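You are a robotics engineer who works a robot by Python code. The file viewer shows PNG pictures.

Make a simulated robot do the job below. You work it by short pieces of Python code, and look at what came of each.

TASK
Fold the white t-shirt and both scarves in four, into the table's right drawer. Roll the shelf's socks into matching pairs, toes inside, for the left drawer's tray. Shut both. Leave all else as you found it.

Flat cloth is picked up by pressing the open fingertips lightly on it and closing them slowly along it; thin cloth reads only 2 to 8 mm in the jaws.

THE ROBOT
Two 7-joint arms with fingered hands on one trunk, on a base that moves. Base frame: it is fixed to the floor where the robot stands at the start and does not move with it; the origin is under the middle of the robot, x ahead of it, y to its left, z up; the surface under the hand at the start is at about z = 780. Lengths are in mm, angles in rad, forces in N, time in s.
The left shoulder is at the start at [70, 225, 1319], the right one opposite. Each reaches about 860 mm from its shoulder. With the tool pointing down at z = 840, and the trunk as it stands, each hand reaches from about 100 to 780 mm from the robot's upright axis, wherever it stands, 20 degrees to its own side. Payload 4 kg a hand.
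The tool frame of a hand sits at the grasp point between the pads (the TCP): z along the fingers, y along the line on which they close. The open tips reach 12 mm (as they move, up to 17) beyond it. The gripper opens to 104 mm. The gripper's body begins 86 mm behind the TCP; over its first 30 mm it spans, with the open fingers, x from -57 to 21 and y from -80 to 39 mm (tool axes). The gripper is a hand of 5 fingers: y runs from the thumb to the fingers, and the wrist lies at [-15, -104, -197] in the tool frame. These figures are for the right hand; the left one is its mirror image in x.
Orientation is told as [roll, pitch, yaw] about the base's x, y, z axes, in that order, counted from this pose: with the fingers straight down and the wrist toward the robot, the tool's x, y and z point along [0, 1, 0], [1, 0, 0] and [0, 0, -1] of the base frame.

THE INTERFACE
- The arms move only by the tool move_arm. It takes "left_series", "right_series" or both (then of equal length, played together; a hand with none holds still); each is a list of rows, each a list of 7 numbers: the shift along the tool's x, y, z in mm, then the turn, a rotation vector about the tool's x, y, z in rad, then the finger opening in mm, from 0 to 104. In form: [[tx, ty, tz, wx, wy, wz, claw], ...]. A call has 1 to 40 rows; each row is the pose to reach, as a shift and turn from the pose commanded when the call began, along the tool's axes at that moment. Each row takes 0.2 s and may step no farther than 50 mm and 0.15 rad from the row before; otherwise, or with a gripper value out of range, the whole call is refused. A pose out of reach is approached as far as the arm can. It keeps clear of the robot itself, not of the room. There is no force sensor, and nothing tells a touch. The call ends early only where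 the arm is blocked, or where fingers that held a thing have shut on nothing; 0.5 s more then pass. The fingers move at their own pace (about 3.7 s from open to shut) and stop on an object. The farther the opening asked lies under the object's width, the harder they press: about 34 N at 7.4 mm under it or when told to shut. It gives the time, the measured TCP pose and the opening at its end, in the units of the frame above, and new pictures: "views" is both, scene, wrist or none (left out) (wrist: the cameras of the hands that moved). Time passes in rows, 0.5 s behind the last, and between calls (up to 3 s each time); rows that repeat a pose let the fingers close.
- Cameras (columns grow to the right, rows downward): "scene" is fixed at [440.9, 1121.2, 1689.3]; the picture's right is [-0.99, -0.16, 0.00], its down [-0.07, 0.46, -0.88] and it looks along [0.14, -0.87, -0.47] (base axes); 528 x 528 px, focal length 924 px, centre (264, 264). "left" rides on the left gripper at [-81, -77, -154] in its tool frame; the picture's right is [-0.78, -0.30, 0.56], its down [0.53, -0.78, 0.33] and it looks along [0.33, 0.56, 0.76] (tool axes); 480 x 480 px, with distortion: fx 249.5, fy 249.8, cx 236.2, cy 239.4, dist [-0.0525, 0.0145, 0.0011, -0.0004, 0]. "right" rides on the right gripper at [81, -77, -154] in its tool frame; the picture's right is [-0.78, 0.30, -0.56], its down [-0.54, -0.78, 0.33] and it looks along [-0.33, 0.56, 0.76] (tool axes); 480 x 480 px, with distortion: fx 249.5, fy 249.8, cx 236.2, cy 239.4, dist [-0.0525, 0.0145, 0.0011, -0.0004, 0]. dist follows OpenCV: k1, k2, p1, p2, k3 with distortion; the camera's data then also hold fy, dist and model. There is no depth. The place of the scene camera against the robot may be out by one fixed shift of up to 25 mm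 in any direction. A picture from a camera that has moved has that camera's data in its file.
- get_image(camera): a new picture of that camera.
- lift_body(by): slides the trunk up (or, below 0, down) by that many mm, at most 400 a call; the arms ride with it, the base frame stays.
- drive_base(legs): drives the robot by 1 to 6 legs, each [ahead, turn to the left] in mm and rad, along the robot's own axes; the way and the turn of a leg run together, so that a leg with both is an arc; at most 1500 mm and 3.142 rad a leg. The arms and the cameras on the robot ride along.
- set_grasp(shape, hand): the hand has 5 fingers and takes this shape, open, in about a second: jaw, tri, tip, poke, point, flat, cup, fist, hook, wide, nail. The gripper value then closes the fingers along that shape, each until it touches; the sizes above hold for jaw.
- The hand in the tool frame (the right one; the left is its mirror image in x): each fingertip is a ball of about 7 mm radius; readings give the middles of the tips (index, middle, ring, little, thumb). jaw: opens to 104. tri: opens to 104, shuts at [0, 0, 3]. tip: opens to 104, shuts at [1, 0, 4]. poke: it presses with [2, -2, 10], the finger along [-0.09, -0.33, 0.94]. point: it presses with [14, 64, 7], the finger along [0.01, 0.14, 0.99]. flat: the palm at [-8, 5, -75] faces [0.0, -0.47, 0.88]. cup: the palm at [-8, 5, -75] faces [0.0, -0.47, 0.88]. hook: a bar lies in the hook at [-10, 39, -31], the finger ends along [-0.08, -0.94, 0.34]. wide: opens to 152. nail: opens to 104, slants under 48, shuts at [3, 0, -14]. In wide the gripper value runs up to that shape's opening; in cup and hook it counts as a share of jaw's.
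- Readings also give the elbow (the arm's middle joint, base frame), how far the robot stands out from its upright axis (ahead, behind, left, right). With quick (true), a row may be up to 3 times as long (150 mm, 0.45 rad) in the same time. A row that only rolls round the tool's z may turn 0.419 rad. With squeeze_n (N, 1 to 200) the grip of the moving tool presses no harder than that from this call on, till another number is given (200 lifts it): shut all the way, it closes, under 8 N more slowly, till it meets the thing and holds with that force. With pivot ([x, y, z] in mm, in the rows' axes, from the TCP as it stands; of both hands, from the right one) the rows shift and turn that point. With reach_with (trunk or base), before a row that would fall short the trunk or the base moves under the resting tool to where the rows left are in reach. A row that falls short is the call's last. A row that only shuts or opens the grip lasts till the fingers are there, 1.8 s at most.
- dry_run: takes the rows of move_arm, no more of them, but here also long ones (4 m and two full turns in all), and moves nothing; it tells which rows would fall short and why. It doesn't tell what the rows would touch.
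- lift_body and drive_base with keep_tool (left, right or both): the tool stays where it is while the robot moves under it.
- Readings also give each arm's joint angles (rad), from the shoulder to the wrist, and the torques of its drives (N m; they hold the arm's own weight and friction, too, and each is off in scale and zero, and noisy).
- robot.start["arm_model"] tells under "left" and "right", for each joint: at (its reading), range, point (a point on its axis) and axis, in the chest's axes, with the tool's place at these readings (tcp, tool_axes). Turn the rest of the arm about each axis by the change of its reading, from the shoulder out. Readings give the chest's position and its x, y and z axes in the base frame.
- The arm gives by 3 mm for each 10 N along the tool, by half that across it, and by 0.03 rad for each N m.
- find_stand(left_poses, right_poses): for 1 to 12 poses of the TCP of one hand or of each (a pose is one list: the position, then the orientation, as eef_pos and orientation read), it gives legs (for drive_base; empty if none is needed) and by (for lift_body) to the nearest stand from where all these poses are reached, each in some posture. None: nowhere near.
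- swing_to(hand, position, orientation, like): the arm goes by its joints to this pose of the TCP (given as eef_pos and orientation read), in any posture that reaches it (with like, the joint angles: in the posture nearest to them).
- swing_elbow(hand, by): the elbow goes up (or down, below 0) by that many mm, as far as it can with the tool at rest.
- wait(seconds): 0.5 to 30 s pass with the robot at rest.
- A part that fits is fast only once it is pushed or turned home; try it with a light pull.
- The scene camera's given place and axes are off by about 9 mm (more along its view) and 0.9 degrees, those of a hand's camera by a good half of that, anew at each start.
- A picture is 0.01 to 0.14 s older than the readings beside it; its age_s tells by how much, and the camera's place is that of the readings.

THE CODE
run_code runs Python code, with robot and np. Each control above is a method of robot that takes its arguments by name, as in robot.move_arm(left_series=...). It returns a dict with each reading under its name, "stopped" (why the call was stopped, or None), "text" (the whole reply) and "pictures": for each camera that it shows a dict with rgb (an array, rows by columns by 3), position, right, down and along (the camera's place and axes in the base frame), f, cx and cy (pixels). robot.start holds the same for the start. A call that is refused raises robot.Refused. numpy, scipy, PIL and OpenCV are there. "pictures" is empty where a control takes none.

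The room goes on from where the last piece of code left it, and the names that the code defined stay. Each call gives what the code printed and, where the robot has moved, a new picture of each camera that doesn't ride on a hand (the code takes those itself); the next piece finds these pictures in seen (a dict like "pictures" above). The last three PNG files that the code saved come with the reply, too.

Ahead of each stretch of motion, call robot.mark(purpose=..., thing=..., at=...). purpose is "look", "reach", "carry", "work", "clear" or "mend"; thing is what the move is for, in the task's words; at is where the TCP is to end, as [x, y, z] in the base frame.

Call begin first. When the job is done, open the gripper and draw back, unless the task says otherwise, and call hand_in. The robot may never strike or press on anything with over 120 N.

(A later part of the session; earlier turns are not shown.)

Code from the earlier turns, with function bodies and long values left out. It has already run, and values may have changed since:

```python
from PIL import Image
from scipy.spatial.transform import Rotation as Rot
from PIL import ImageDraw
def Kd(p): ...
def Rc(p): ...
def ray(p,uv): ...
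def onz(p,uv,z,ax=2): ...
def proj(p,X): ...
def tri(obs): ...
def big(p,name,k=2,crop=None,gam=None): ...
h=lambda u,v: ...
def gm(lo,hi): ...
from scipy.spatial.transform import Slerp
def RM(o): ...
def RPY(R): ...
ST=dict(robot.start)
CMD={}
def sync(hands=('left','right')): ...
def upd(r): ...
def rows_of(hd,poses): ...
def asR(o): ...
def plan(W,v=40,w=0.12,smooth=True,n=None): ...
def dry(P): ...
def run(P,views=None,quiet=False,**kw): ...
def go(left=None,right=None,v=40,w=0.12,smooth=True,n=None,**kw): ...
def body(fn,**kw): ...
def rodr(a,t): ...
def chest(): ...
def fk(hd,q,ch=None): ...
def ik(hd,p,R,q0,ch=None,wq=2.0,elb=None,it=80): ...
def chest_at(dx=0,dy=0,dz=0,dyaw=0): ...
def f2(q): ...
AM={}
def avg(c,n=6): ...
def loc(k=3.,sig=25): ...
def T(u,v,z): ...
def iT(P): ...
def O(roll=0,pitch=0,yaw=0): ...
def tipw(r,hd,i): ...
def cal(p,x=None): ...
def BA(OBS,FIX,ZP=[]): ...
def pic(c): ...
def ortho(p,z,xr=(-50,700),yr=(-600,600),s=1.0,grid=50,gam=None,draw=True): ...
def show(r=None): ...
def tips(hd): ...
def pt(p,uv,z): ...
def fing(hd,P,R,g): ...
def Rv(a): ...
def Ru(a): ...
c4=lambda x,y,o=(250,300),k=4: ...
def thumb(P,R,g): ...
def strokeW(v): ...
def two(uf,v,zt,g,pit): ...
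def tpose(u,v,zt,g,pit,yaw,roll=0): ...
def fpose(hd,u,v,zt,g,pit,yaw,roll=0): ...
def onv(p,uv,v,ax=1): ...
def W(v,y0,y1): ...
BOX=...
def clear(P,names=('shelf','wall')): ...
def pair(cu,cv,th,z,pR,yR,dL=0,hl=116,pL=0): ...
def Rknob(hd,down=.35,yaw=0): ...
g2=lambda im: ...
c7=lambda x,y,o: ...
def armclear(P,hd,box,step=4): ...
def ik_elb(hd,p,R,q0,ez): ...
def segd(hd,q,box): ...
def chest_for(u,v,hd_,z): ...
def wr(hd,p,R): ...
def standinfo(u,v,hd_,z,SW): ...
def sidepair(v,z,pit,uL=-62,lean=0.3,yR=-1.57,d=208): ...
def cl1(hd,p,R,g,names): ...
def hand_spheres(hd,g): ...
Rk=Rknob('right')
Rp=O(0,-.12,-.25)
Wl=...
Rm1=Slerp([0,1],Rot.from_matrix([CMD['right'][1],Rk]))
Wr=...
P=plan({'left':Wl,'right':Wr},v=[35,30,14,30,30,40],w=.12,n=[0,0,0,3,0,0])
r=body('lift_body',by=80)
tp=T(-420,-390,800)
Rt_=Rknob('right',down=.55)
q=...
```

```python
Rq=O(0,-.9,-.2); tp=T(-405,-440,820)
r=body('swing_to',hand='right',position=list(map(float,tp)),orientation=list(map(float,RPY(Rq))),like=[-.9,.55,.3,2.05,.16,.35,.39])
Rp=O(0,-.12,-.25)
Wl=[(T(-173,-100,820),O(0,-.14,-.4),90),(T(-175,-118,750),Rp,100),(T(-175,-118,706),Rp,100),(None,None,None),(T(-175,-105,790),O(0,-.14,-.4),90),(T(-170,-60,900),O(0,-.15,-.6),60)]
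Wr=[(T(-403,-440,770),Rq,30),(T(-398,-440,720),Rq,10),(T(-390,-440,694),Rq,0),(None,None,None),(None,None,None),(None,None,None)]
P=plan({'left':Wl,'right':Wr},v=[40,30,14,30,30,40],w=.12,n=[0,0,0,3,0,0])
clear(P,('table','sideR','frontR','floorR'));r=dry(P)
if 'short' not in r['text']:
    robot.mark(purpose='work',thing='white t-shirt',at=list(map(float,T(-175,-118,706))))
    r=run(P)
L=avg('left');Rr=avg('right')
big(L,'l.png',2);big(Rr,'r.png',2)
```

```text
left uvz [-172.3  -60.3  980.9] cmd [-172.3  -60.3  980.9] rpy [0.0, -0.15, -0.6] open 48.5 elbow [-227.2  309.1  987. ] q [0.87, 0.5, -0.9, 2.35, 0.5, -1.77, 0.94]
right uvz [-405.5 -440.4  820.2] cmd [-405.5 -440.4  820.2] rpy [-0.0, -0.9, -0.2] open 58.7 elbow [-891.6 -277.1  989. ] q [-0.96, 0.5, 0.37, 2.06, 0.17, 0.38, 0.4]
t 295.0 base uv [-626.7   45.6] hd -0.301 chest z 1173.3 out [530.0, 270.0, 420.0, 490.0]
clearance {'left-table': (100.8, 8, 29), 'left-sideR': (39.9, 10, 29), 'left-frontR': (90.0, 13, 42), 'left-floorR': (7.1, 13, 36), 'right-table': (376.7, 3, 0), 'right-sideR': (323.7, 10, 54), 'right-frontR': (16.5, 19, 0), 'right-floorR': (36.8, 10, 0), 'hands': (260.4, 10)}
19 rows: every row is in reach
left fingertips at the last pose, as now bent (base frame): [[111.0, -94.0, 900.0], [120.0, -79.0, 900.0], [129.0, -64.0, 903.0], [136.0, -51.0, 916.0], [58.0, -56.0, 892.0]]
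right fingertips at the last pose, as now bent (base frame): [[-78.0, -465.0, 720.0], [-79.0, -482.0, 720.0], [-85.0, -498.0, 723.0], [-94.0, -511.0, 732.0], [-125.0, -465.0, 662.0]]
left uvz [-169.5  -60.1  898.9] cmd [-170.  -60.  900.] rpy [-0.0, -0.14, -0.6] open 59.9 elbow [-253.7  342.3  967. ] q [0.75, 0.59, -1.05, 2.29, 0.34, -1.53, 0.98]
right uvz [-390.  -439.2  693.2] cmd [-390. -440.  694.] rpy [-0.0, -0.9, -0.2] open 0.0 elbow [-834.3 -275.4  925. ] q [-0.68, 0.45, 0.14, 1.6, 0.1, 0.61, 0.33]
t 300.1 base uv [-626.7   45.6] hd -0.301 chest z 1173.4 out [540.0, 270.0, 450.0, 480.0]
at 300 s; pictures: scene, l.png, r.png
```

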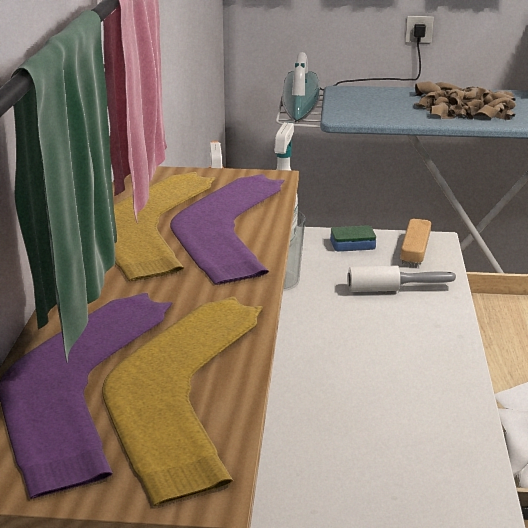

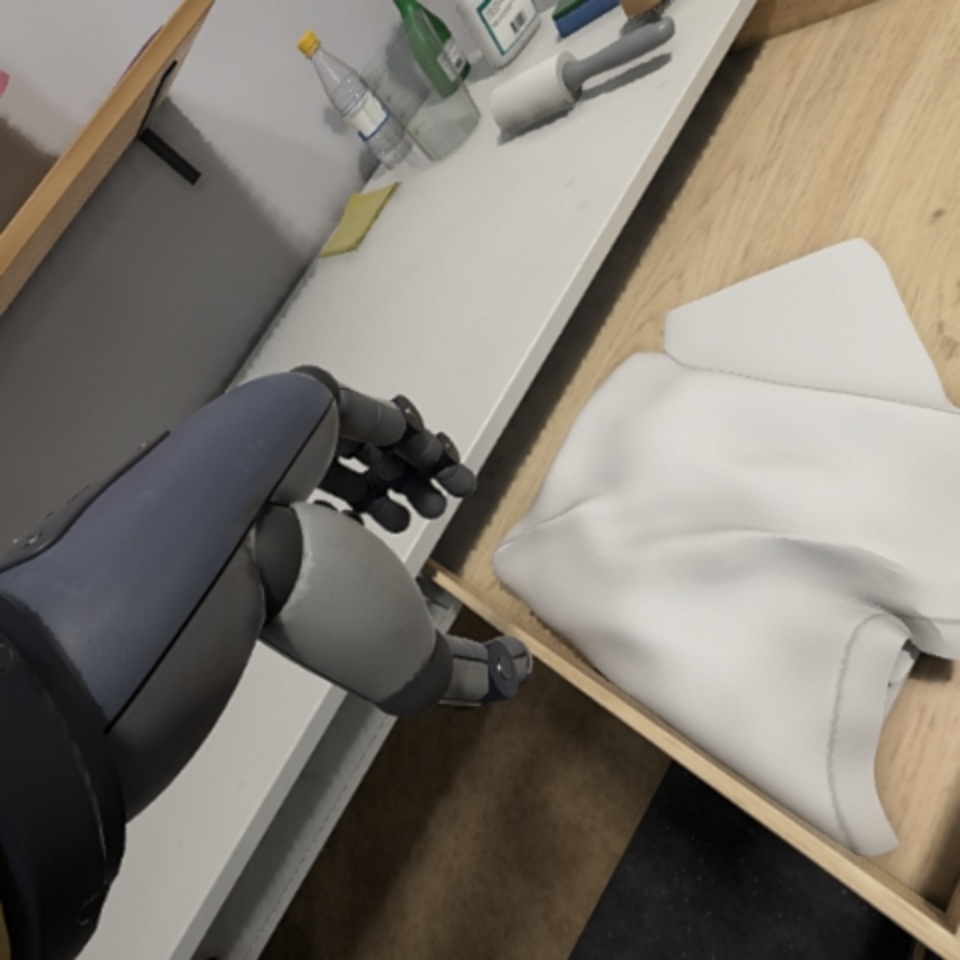

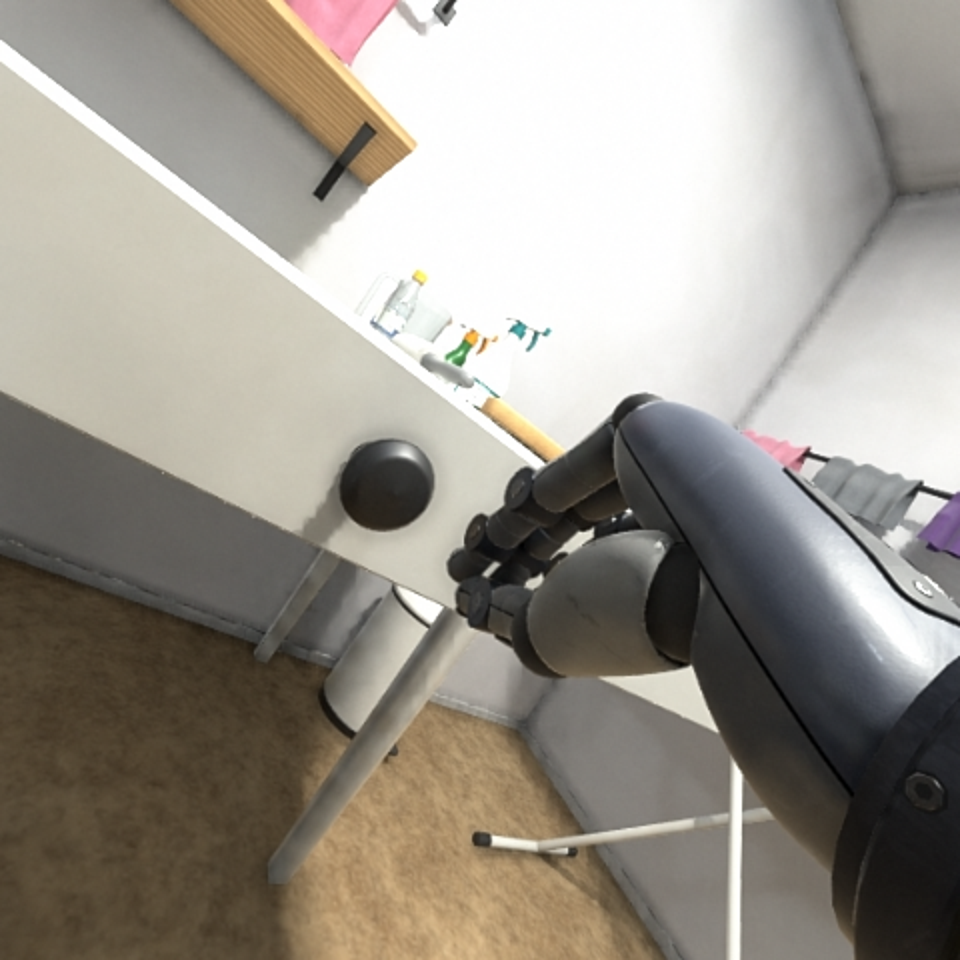

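```python
robot.mark(purpose='work',thing='right drawer',at=list(map(float,T(20,-440,695))))
P=plan({'right':[(T(-368,-440,696),None,None),(T(-170,-440,696),None,None)]},v=[8,24])
r=dry(P)
if 'short' not in r['text']: r=run(P)
L=avg('left');big(L,'l.png',2)
```

```text
12 rows: every row is in reach
right fingertips at the last pose, as now bent (base frame): [[122.0, -445.0, 697.0], [119.0, -462.0, 695.0], [114.0, -479.0, 699.0], [104.0, -493.0, 708.0], [114.0, -452.0, 690.0]]
left uvz [-168.9  -59.8  899.3] cmd [-170.  -60.  900.] rpy [-0.0, -0.15, -0.6] open 60.6 elbow [-253.6  344.2  967. ] q [0.74, 0.59, -1.05, 2.29, 0.33, -1.52, 0.98]
right uvz [-169.6 -439.4  695. ] cmd [-170. -440.  696.] rpy [0.0, -0.9, -0.2] open 0.0 elbow [-665.6 -298.3  859. ] q [-0.07, 0.36, -0.09, 1.33, 0.04, 0.33, 0.29]
t 303.6 base uv [-626.7   45.6] hd -0.301 chest z 1173.4 out [600.0, 270.0, 450.0, 420.0]
at 304 s; pictures: scene, l.png
```

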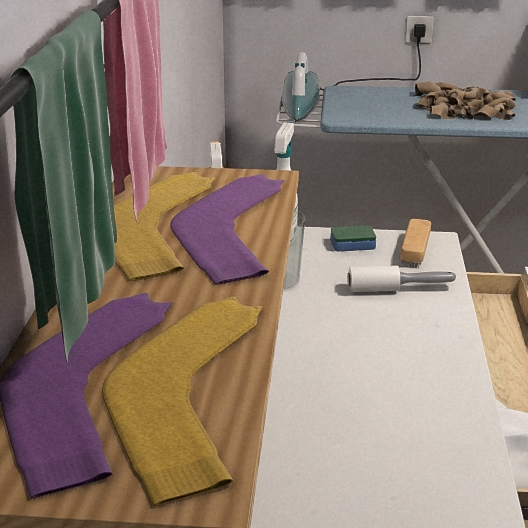

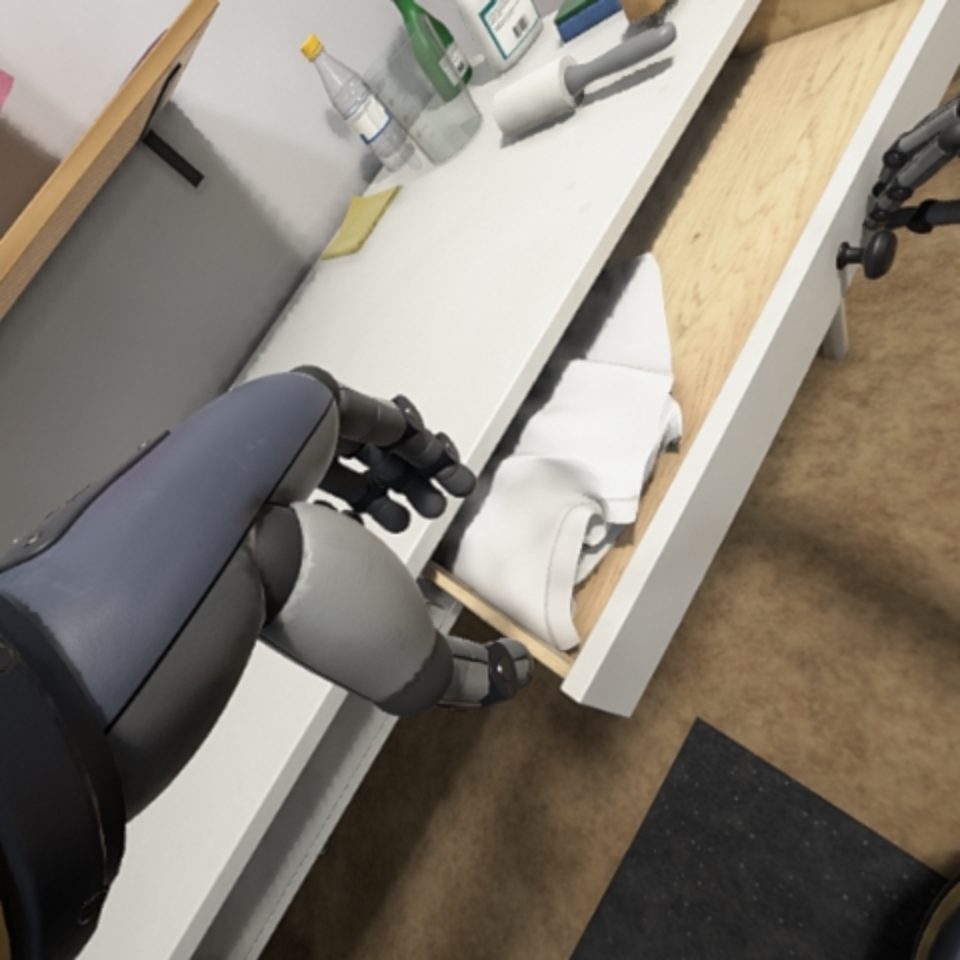

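```python
print([pt(L,h(*a),746).round(1) for a in [(588,706),(563,688),(740,370)]], tips('right').round(1))
print([pt(L,h(*a),60).round(1) for a in [(915,950),(930,900),(955,872)]],[pt(L,h(*a),250).round(1) for a in [(915,950),(930,900),(955,872)]])
P=plan({'right':[(T(0,-440,695),None,None),(T(19,-440,694),None,None)]},v=[24,6])
clear(P,('table',));r=dry(P)
if 'short' not in r['text']: r=run(P)
L=avg('left');big(L,'l.png',2);Rr=avg('right');big(Rr,'r.png',2)
```

```text
[array([-167.1,  -22.9,  746. ]), array([-147.9,  -22.2,  746. ]), array([-149.8, -256.4,  746. ])] [[-162.4 -433.7  695.8]
 [-166.9 -450.8  695. ]
 [-172.8 -467.1  697.9]
 [-183.6 -479.8  706.9]
 [-171.4 -440.1  690. ]]
[array([-364.2,   79.7,   60. ]), array([-359.4,   19.3,   60. ]), array([-368.7,  -26.8,   60. ])] [array([-351.8,   50.5,  250. ]), array([-347.9,    1.9,  250. ]), array([-355.4,  -35.2,  250. ])]
clearance {'right-table': (-1.1, 11, 6)}
11 rows: right hand would fall short: row 9, 10, 11 (row 9: the arm is stretched; short by 4.0 mm and 0.0 rad; the last pose is in reach with the trunk moved by -100.0 mm; with reach_with the robot looks for a place from which the rows are in reach)
right fingertips at the last pose, as now bent (base frame): [[310.0, -430.0, 694.0], [307.0, -448.0, 693.0], [303.0, -464.0, 697.0], [293.0, -478.0, 706.0], [301.0, -437.0, 688.0]]
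at 304 s; pictures: scene, l.png, r.png
```

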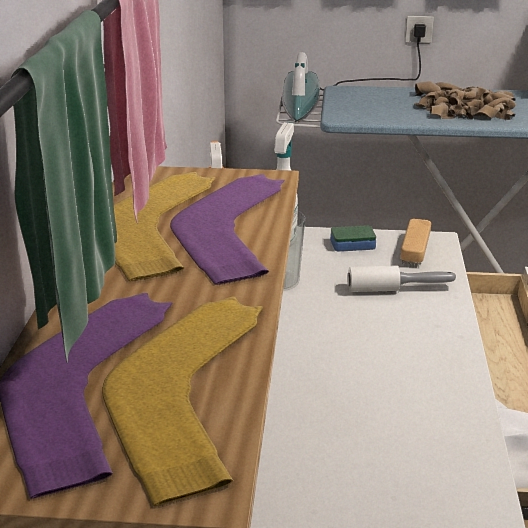

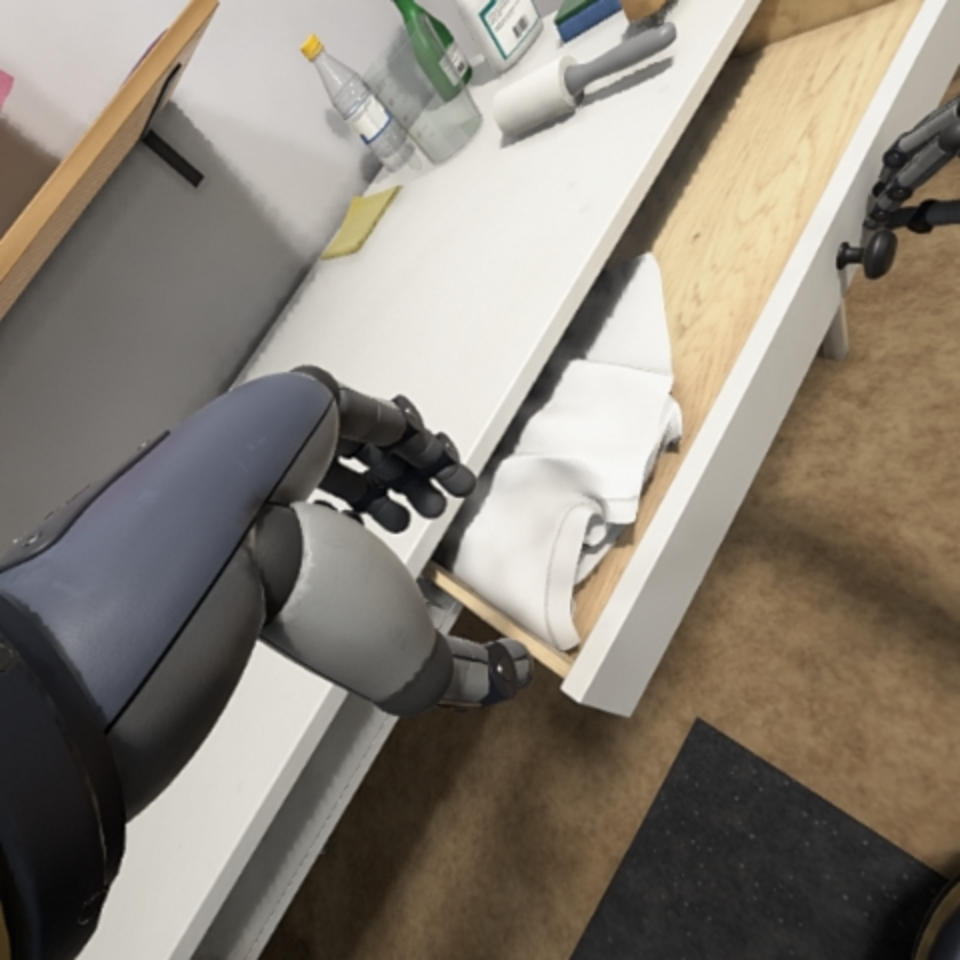

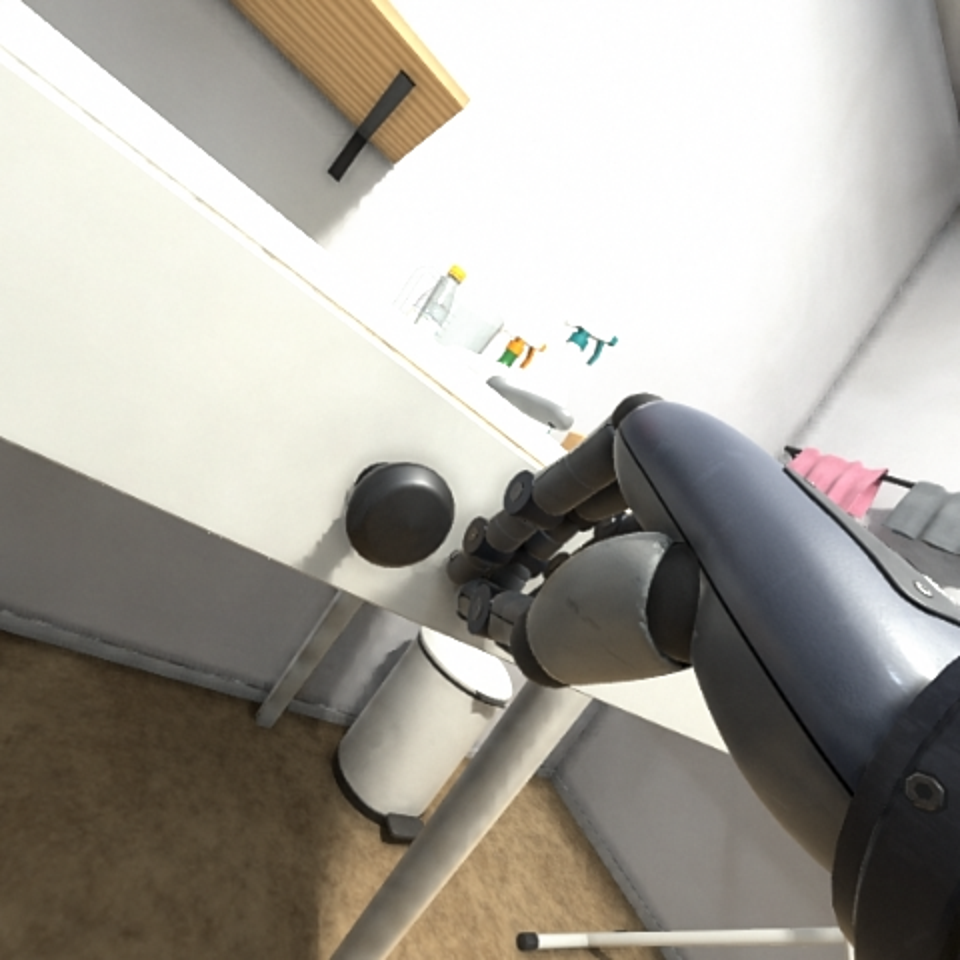

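```python
P=plan({'right':[(T(-30,-440,695),None,None),(T(-6,-440,694),None,None)]},v=[24,10])
clear(P,('table',));r=dry(P)
if 'short' not in r['text']:
    r=run(P)
    robot.mark(purpose='clear',thing='right drawer',at=list(map(float,T(-150,-330,900))))
    P=plan({'right':[(T(-60,-438,700),None,10),(T(-120,-410,790),O(0,-.85,-.25),40),(T(-130,-370,930),O(0,-.8,-.3),70)],
            'left':[(T(-160,-40,905),O(0,-.3,-.55),62),(T(-90,10,915),O(0,-.55,-.42),66),(T(-20,30,930),O(0,-.8,-.3),70)]},v=[25,35,40])
    clear(P,('table',));r=dry(P)
    if 'short' not in r['text']: r=run(P)
L=avg('left');big(L,'l.png',2);Rr=avg('right');big(Rr,'r.png',2)
```

```text
clearance {'right-table': (14.1, 9, 4)}
9 rows: every row is in reach
right fingertips at the last pose, as now bent (base frame): [[285.0, -432.0, 694.0], [282.0, -450.0, 693.0], [278.0, -466.0, 697.0], [268.0, -480.0, 706.0], [276.0, -439.0, 688.0]]
left uvz [-169.9  -59.5  899.4] cmd [-170.  -60.  900.] rpy [-0.0, -0.15, -0.6] open 60.6 elbow [-254.6  344.3  967. ] q [0.74, 0.59, -1.05, 2.29, 0.33, -1.52, 0.98]
right uvz [  -6.9 -438.9  692.5] cmd [  -6. -440.  694.] rpy [-0.0, -0.9, -0.19] open 0.0 elbow [-484.1 -299.1  893. ] q [0.5, 0.21, -0.23, 0.65, -0.0, 0.45, 0.27]
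t 305.9 base uv [-626.7   45.6] hd -0.301 chest z 1173.4 out [760.0, 270.0, 450.0, 370.0]
clearance {'right-table': (32.5, 1, 3), 'left-table': (117.0, 10, 36), 'hands': (205.0, 10)}
10 rows: every row is in reach
left fingertips at the last pose, as now bent (base frame): [[256.0, 17.0, 953.0], [259.0, 34.0, 952.0], [261.0, 50.0, 956.0], [257.0, 66.0, 965.0], [205.0, 34.0, 900.0]]
right fingertips at the last pose, as now bent (base frame): [[154.0, -372.0, 928.0], [152.0, -390.0, 929.0], [146.0, -406.0, 933.0], [136.0, -419.0, 942.0], [146.0, -379.0, 923.0]]
left uvz [-19.6  30.6 928.6] cmd [-20.  30. 930.] rpy [-0.0, -0.8, -0.3] open 70.9 elbow [-311.2  430.9  970. ] q [0.49, 0.84, -0.95, 2.14, -0.51, -1.06, 1.42]
right uvz [-129.2 -369.7  928.6] cmd [-130. -370.  930.] rpy [0.0, -0.8, -0.31] open 70.9 elbow [-616.1 -268.   848. ] q [0.05, 0.23, -0.08, 2.12, -0.07, -0.7, 0.27]
t 309.1 base uv [-626.7   45.6] hd -0.301 chest z 1173.2 out [640.0, 270.0, 520.0, 370.0]
at 309 s; pictures: scene, l.png, r.png
```

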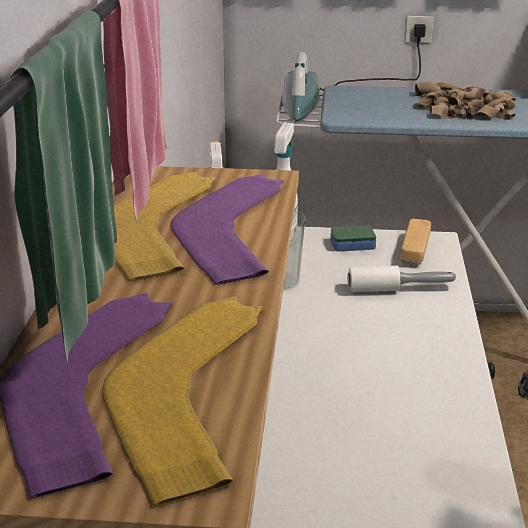

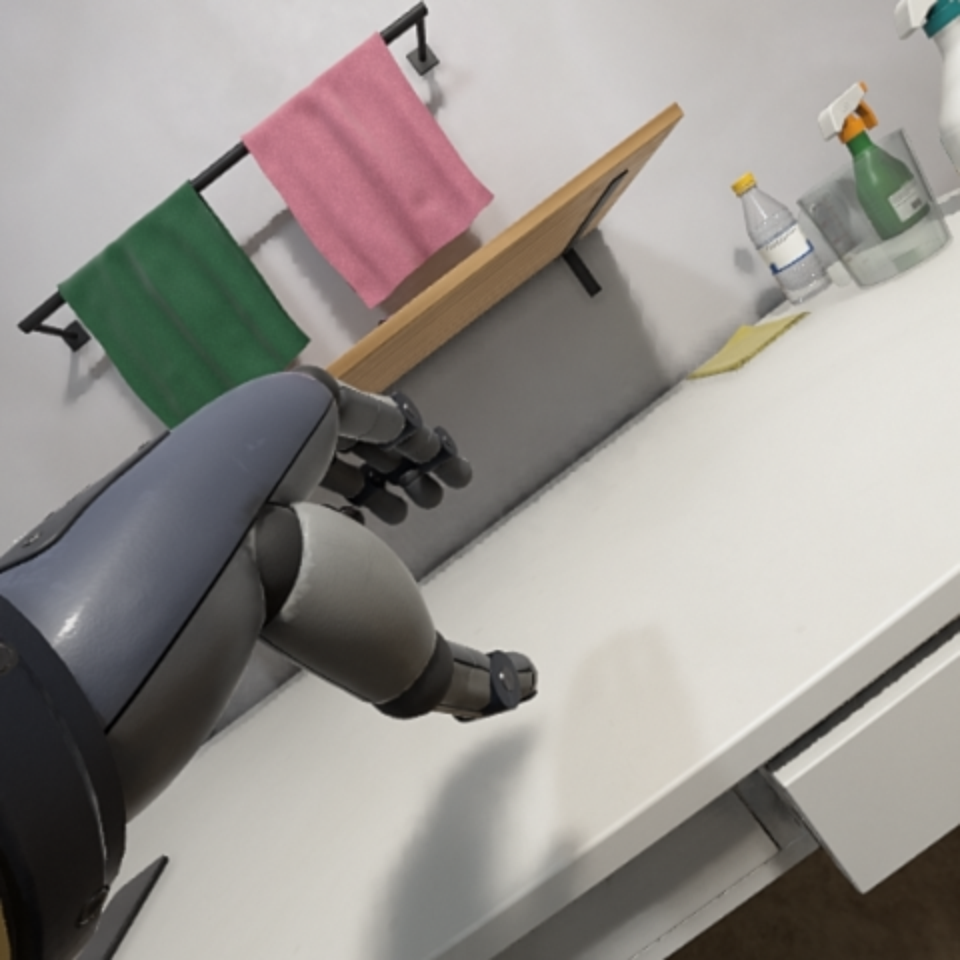

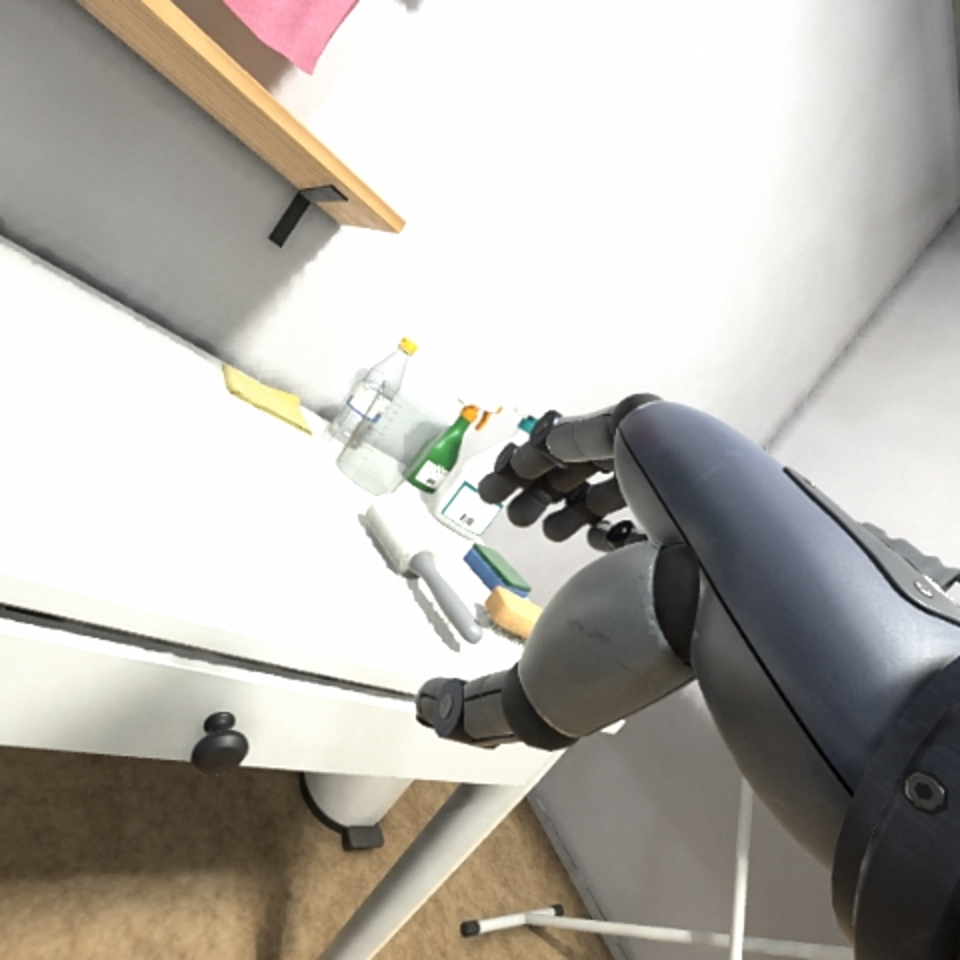

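```python
La,Ra=L,Rr
robot.mark(purpose='reach',thing='scarves',at=list(map(float,T(340,210,1200))))
r=body('lift_body',by=270)
Lb=avg('left');Rb=avg('right')
r=body('drive_base',legs=[[30,.301],[335,0]])
Lc=avg('left');Rc_=avg('right')
big(Lb,'lb.png',2);big(Lc,'l.png',2);big(Rc_,'r.png',2)
```

```text
left uvz [ -19.9   30.1 1198.3] cmd [ -19.9   30.1 1198.3] rpy [-0.0, -0.8, -0.3] open 70.9 elbow [-311.6  437.9 1246. ] q [0.49, 0.87, -0.96, 2.16, -0.51, -1.06, 1.44]
right uvz [-129.2 -370.2 1199. ] cmd [-129.2 -370.2 1199. ] rpy [0.01, -0.8, -0.31] open 70.9 elbow [-617.9 -264.8 1118. ] q [0.04, 0.22, -0.09, 2.13, -0.1, -0.71, 0.29]
t 313.0 base uv [-626.7   45.6] hd -0.301 chest z 1443.3 out [640.0, 270.0, 520.0, 380.0]
left uvz [ 319.4  210.6 1198.6] cmd [ 319.4  210.6 1198.6] rpy [0.0, -0.79, 0.01] open 70.9 elbow [ -71.8  505.9 1245. ] q [0.52, 0.85, -0.96, 2.1, -0.47, -1.04, 1.42]
right uvz [ 335.2 -203.9 1200.2] cmd [ 335.2 -203.9 1200.2] rpy [0.0, -0.8, 0.0] open 70.9 elbow [-147.4 -250.5 1119. ] q [0.09, 0.22, -0.1, 2.08, -0.09, -0.71, 0.28]
t 316.8 base uv [-265.1   40.9] hd 0.007 chest z 1441.0 out [640.0, 270.0, 510.0, 380.0]
at 317 s; pictures: scene, lb.png, l.png, r.png
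```

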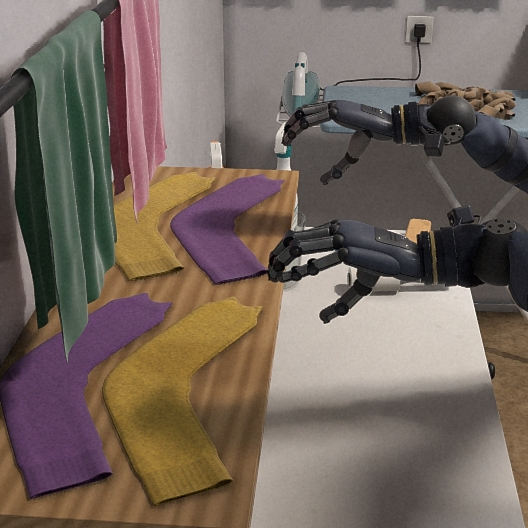

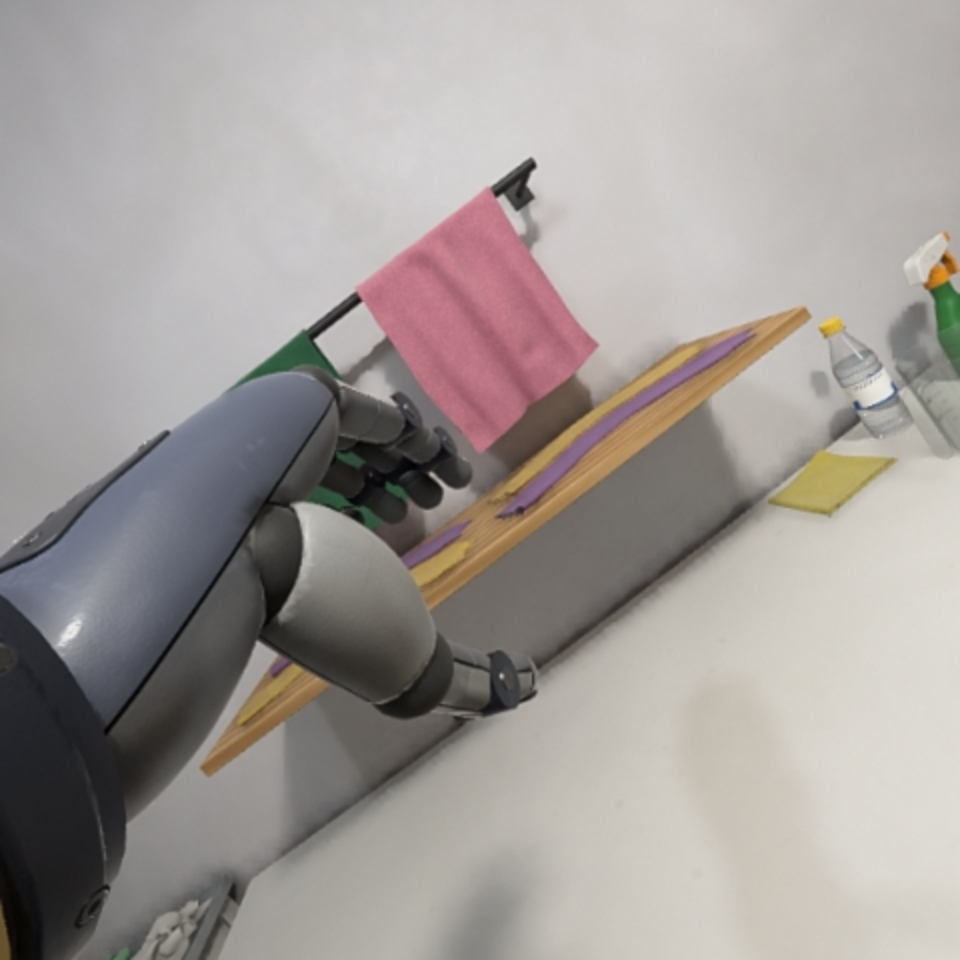

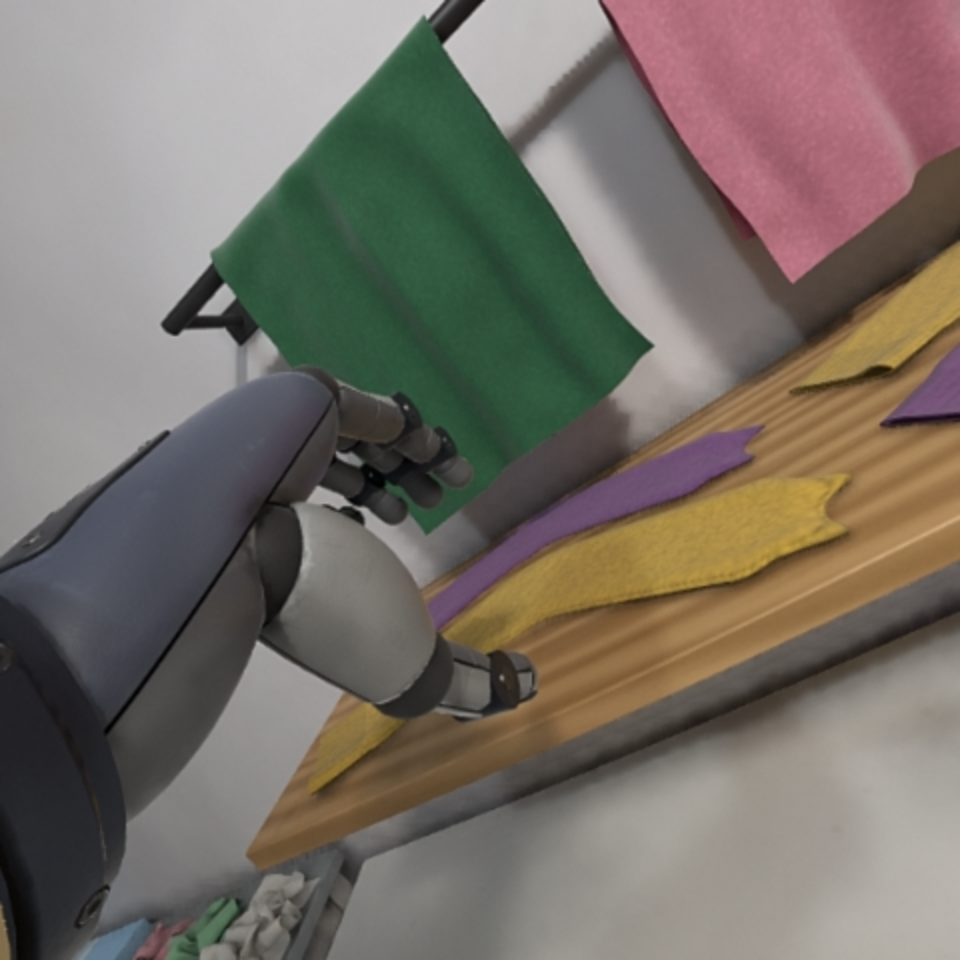

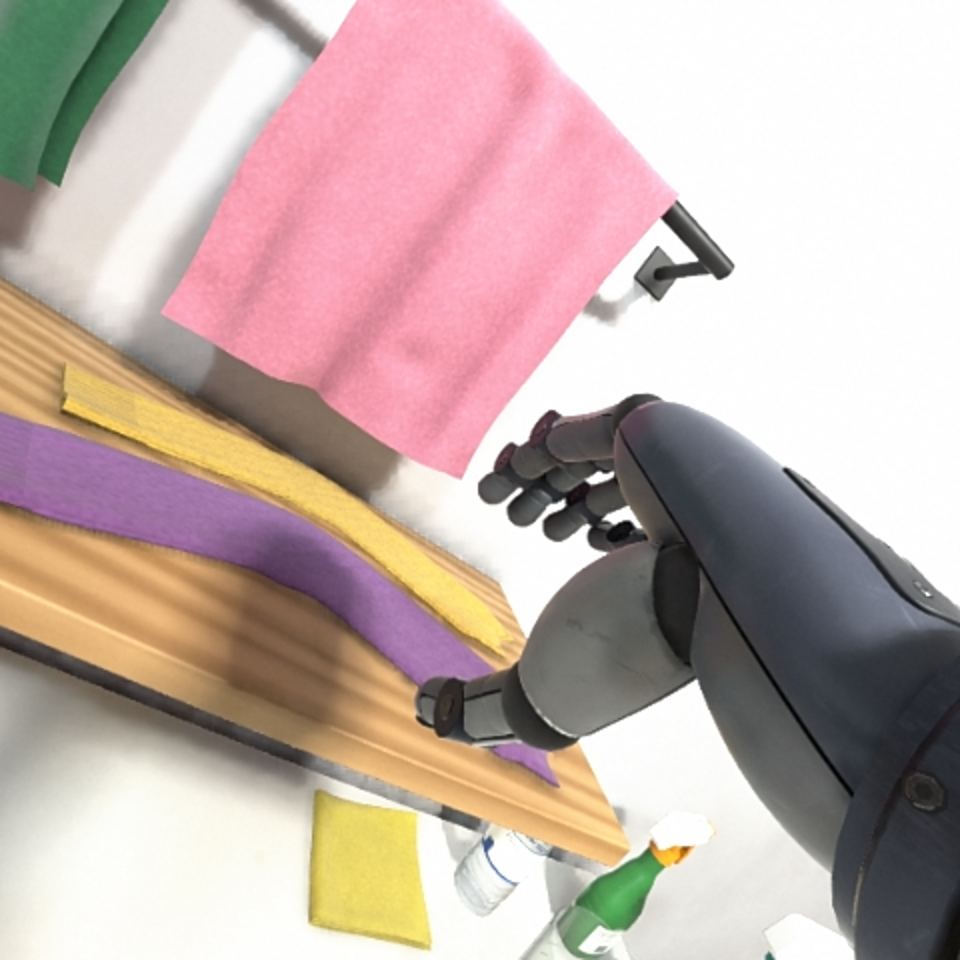

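```python
S=avg('scene'); Sc=S
def t3(nm,obs):
    X,e=tri([(p,h(*a)) for p,a in obs]); print(nm,iT(X).round(1),e); return iT(X)
t3('rail left end',[(La,(24,329)),(Lc,(171,329))])
t3('rail right end',[(La,(424,8)),(Lb,(532,163)),(Rc_,(724,271))])
t3('green top left',[(La,(58,288)),(Lc,(213,255))])
t3('green top right',[(La,(190,181)),(Lb,(305,330)),(Lc,(425,17))])
t3('pink top left',[(La,(243,139)),(Lb,(356,289))])
t3('pink top right',[(La,(378,33)),(Lb,(489,188)),(Rc_,(677,196))])
t3('green front bottom right',[(La,(310,341)),(Lc,(653,346)),(Rc_,(32,191))])
t3('green front bottom left',[(Lc,(427,534)),(S,(134,725))])
t3('pink front bottom left',[(La,(369,308)),(Lb,(479,453)),(Lc,(794,283)),(Rc_,(163,314)),(S,(274,444))])
t3('pink front bottom right',[(La,(493,198)),(Lb,(598,345)),(Rc_,(460,479))])
t3('pink back bottom left',[(Lc,(744,238)),(S,(230,391))])
t3('green back bottom right',[(Rc_,(60,186)),(S,(232,487))])
t3('bracket R',[(La,(424,61)),(Rc_,(657,273))])
big(S,'s.png',4,crop=(0,0,200,380))
```

```text
rail left end [ 573.5  425.9 1471.6] [0.4, 0.4]
rail right end [ 579.3 -333.8 1471.4] [0.9, 0.9, 1.1]
green top left [ 596.8  354.9 1499.4] [1.0, 1.0]
green top right [ 569.6   90.1 1479.3] [0.6, 0.2, 0.6]
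pink top left [ 577.5   -7.9 1482.5] [0.3, 0.3]
pink top right [ 569.8 -255.5 1477.8] [1.4, 0.5, 1.8]
green front bottom right [ 564.2   94.9 1192.2] [1.2, 1.2, 0.9]
green front bottom left [ 557.6  341.3 1172.6] [0.2, 0.2]
pink front bottom left [ 557.6   -4.6 1173.8] [1.1, 1.1, 2.1, 1.3, 0.4]
pink front bottom right [ 570.2 -250.9 1193.5] [1.7, 0.4, 2.0]
pink back bottom left [ 584.4   -1.8 1214.9] [1.0, 1.0]
green back bottom right [ 565.7   89.4 1197.1] [9.4, 9.4]
bracket R [ 717.2 -340.5 1489.7] [0.5, 0.5]
at 317 s; pictures: s.png
```

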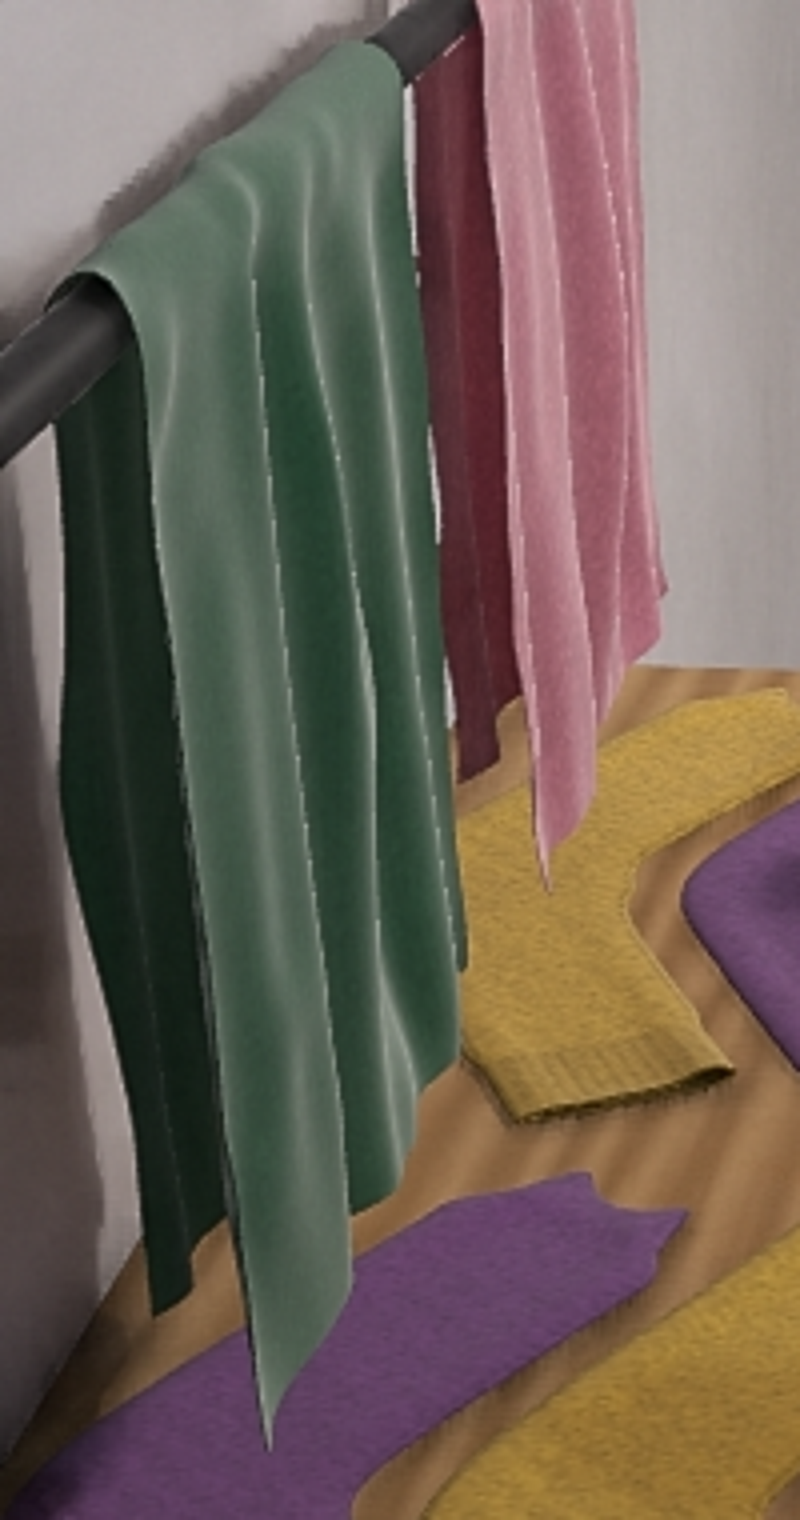

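```python
print('green back left',onv(S,(155/4,1315/4),341,1), 'front left',onv(S,(270/4,1450/4),341,1))
print('green back right',onv(Rc_,h(60,186),93,1),'front right',onv(Rc_,h(32,191),93,1))
print('pink back left',onv(Lc,h(744,238),-4,1),onv(S,(462/4,782/4),-4,1))
# rail diameter
for p,a,b in ((Lc,(163,323),(178,335)),(Rc_,(718,279),(733,265)),(Lc,(428,18),(444,42))):
    A=onv(p,h(*a),576,0);B=onv(p,h(*b),576,0); print(A.round(1),B.round(1))
def Rh(hd,pit,tilt=.25,yaw=0): return O(0,pit,yaw)@Rot.from_euler('y',-tilt if hd=='left' else tilt).as_matrix()
BOX['wall']=([675,-2000,0],[900,2000,2500]); BOX['rail']=([566,-334,1461],[586,426,1482])
def railpose(hd,v,pit,d,g,tilt=.25,ru=576,rz=1471.5):
    z=O(0,pit,0)[:,2]; return (T(ru,v,rz)+z*d,Rh(hd,pit,tilt),g)
pl,pr=-.95,-.7
W={'left':[(T(380,270,1400),Rh('left',-.9,.15),66),railpose('left',305,pl,-75,62)],'right':[(T(380,-10,1400),Rh('right',-.8,.2),66),railpose('right',128,pr,-75,62)]}
P=plan(W,v=45); clear(P,('shelf','wall','rail')); r=dry(P)
W2={'left':W['left']+[railpose('left',305,pl,8,55)],'right':W['right']+[railpose('right',128,pr,8,55)]}
P2=plan(W2,v=45); clear(P2,('shelf','wall','rail')); r=dry(P2)
```

```text
green back left [ 583.   341.  1211.7] front left [ 556.9  341.  1171.8]
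green back right [ 581.8   93.  1203.7] front right [ 560.2   93.  1193.7]
pink back left [ 590.5   -4.  1215.4] [ 584.2   -4.  1212.6]
[ 576.   430.1 1482. ] [ 576.   425.5 1464. ]
[ 576.  -332.9 1462.5] [ 576.  -336.1 1479.8]
[ 576.    87.9 1481.4] [ 576.    88.6 1461.6]
clearance {'left-shelf': (110.6, 1, 36), 'left-wall': (124.5, 12, 18), 'left-rail': (56.6, 12, 18), 'right-shelf': (103.7, 1, 36), 'right-wall': (105.9, 12, 18), 'right-rail': (53.7, 11, 9), 'hands': (67.5, 12)}
12 rows: every row is in reach
left fingertips at the last pose, as now bent (base frame): [[768.0, 336.0, 1548.0], [771.0, 353.0, 1547.0], [770.0, 370.0, 1547.0], [761.0, 387.0, 1551.0], [719.0, 339.0, 1480.0]]
right fingertips at the last pose, as now bent (base frame): [[800.0, 176.0, 1557.0], [804.0, 159.0, 1554.0], [806.0, 142.0, 1554.0], [802.0, 125.0, 1560.0], [736.0, 165.0, 1502.0]]
clearance {'left-shelf': (107.0, 1, 36), 'left-wall': (59.0, 16, 18), 'left-rail': (12.5, 16, 27), 'right-shelf': (99.8, 1, 36), 'right-wall': (55.2, 16, 18), 'right-rail': (13.4, 16, 27), 'hands': (58.1, 16)}
16 rows: every row is in reach
left fingertips at the last pose, as now bent (base frame): [[835.0, 341.0, 1500.0], [838.0, 358.0, 1499.0], [837.0, 375.0, 1498.0], [829.0, 392.0, 1502.0], [786.0, 344.0, 1432.0]]
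right fingertips at the last pose, as now bent (base frame): [[854.0, 180.0, 1494.0], [858.0, 164.0, 1491.0], [859.0, 146.0, 1491.0], [855.0, 129.0, 1497.0], [790.0, 169.0, 1439.0]]
at 317 s; pictures: scene
```

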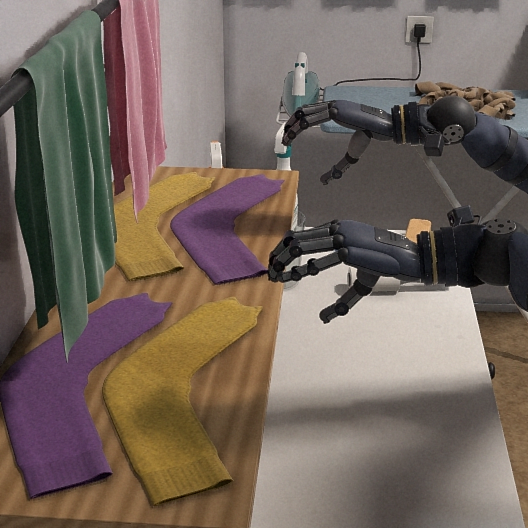

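```python
robot.mark(purpose='reach',thing='green scarf',at=list(map(float,railpose('left',305,pl,8,55)[0])))
r=run(P)
Ld=avg('left');Rd=avg('right')
def overlay(p,pts,name,k=2,crop=None,gam=None):
    im=p['rgb'] if gam is None else gam(p['rgb'])
    I=Image.fromarray(im).resize((im.shape[1]*k,im.shape[0]*k),Image.BICUBIC); D=ImageDraw.Draw(I)
    for X in pts:
        a=proj(p,T(*X))
        if np.isfinite(a).all():
            x,y=(a+.5)*k-.5; D.ellipse([x-2,y-2,x+2,y+2],fill=(255,0,0))
    if crop: I=I.crop(crop)
    I.save(name)
rl=[(576,v,1471.5) for v in range(-330,431,20)]
overlay(Ld,rl,'l.png');overlay(Rd,rl,'r.png')
```

```text
left uvz [ 515.8  304.3 1516.3] cmd [ 515.   305.  1515.1] rpy [-0.24, -0.95, -0.0] open 62.7 elbow [  35.3  502.8 1409. ] q [1.39, 0.83, -0.97, 1.36, 0.75, -0.44, 0.69]
right uvz [ 527.5  127.7 1531.7] cmd [ 527.7  128.  1528.9] rpy [0.25, -0.7, -0.0] open 62.3 elbow [ 123.   -96.6 1475. ] q [1.64, -0.21, -0.91, 0.71, 0.27, -0.9, 0.92]
t 320.5 base uv [-265.2   41. ] hd 0.007 chest z 1442.0 out [840.0, 270.0, 500.0, 320.0]
at 320 s; pictures: scene, l.png, r.png
```

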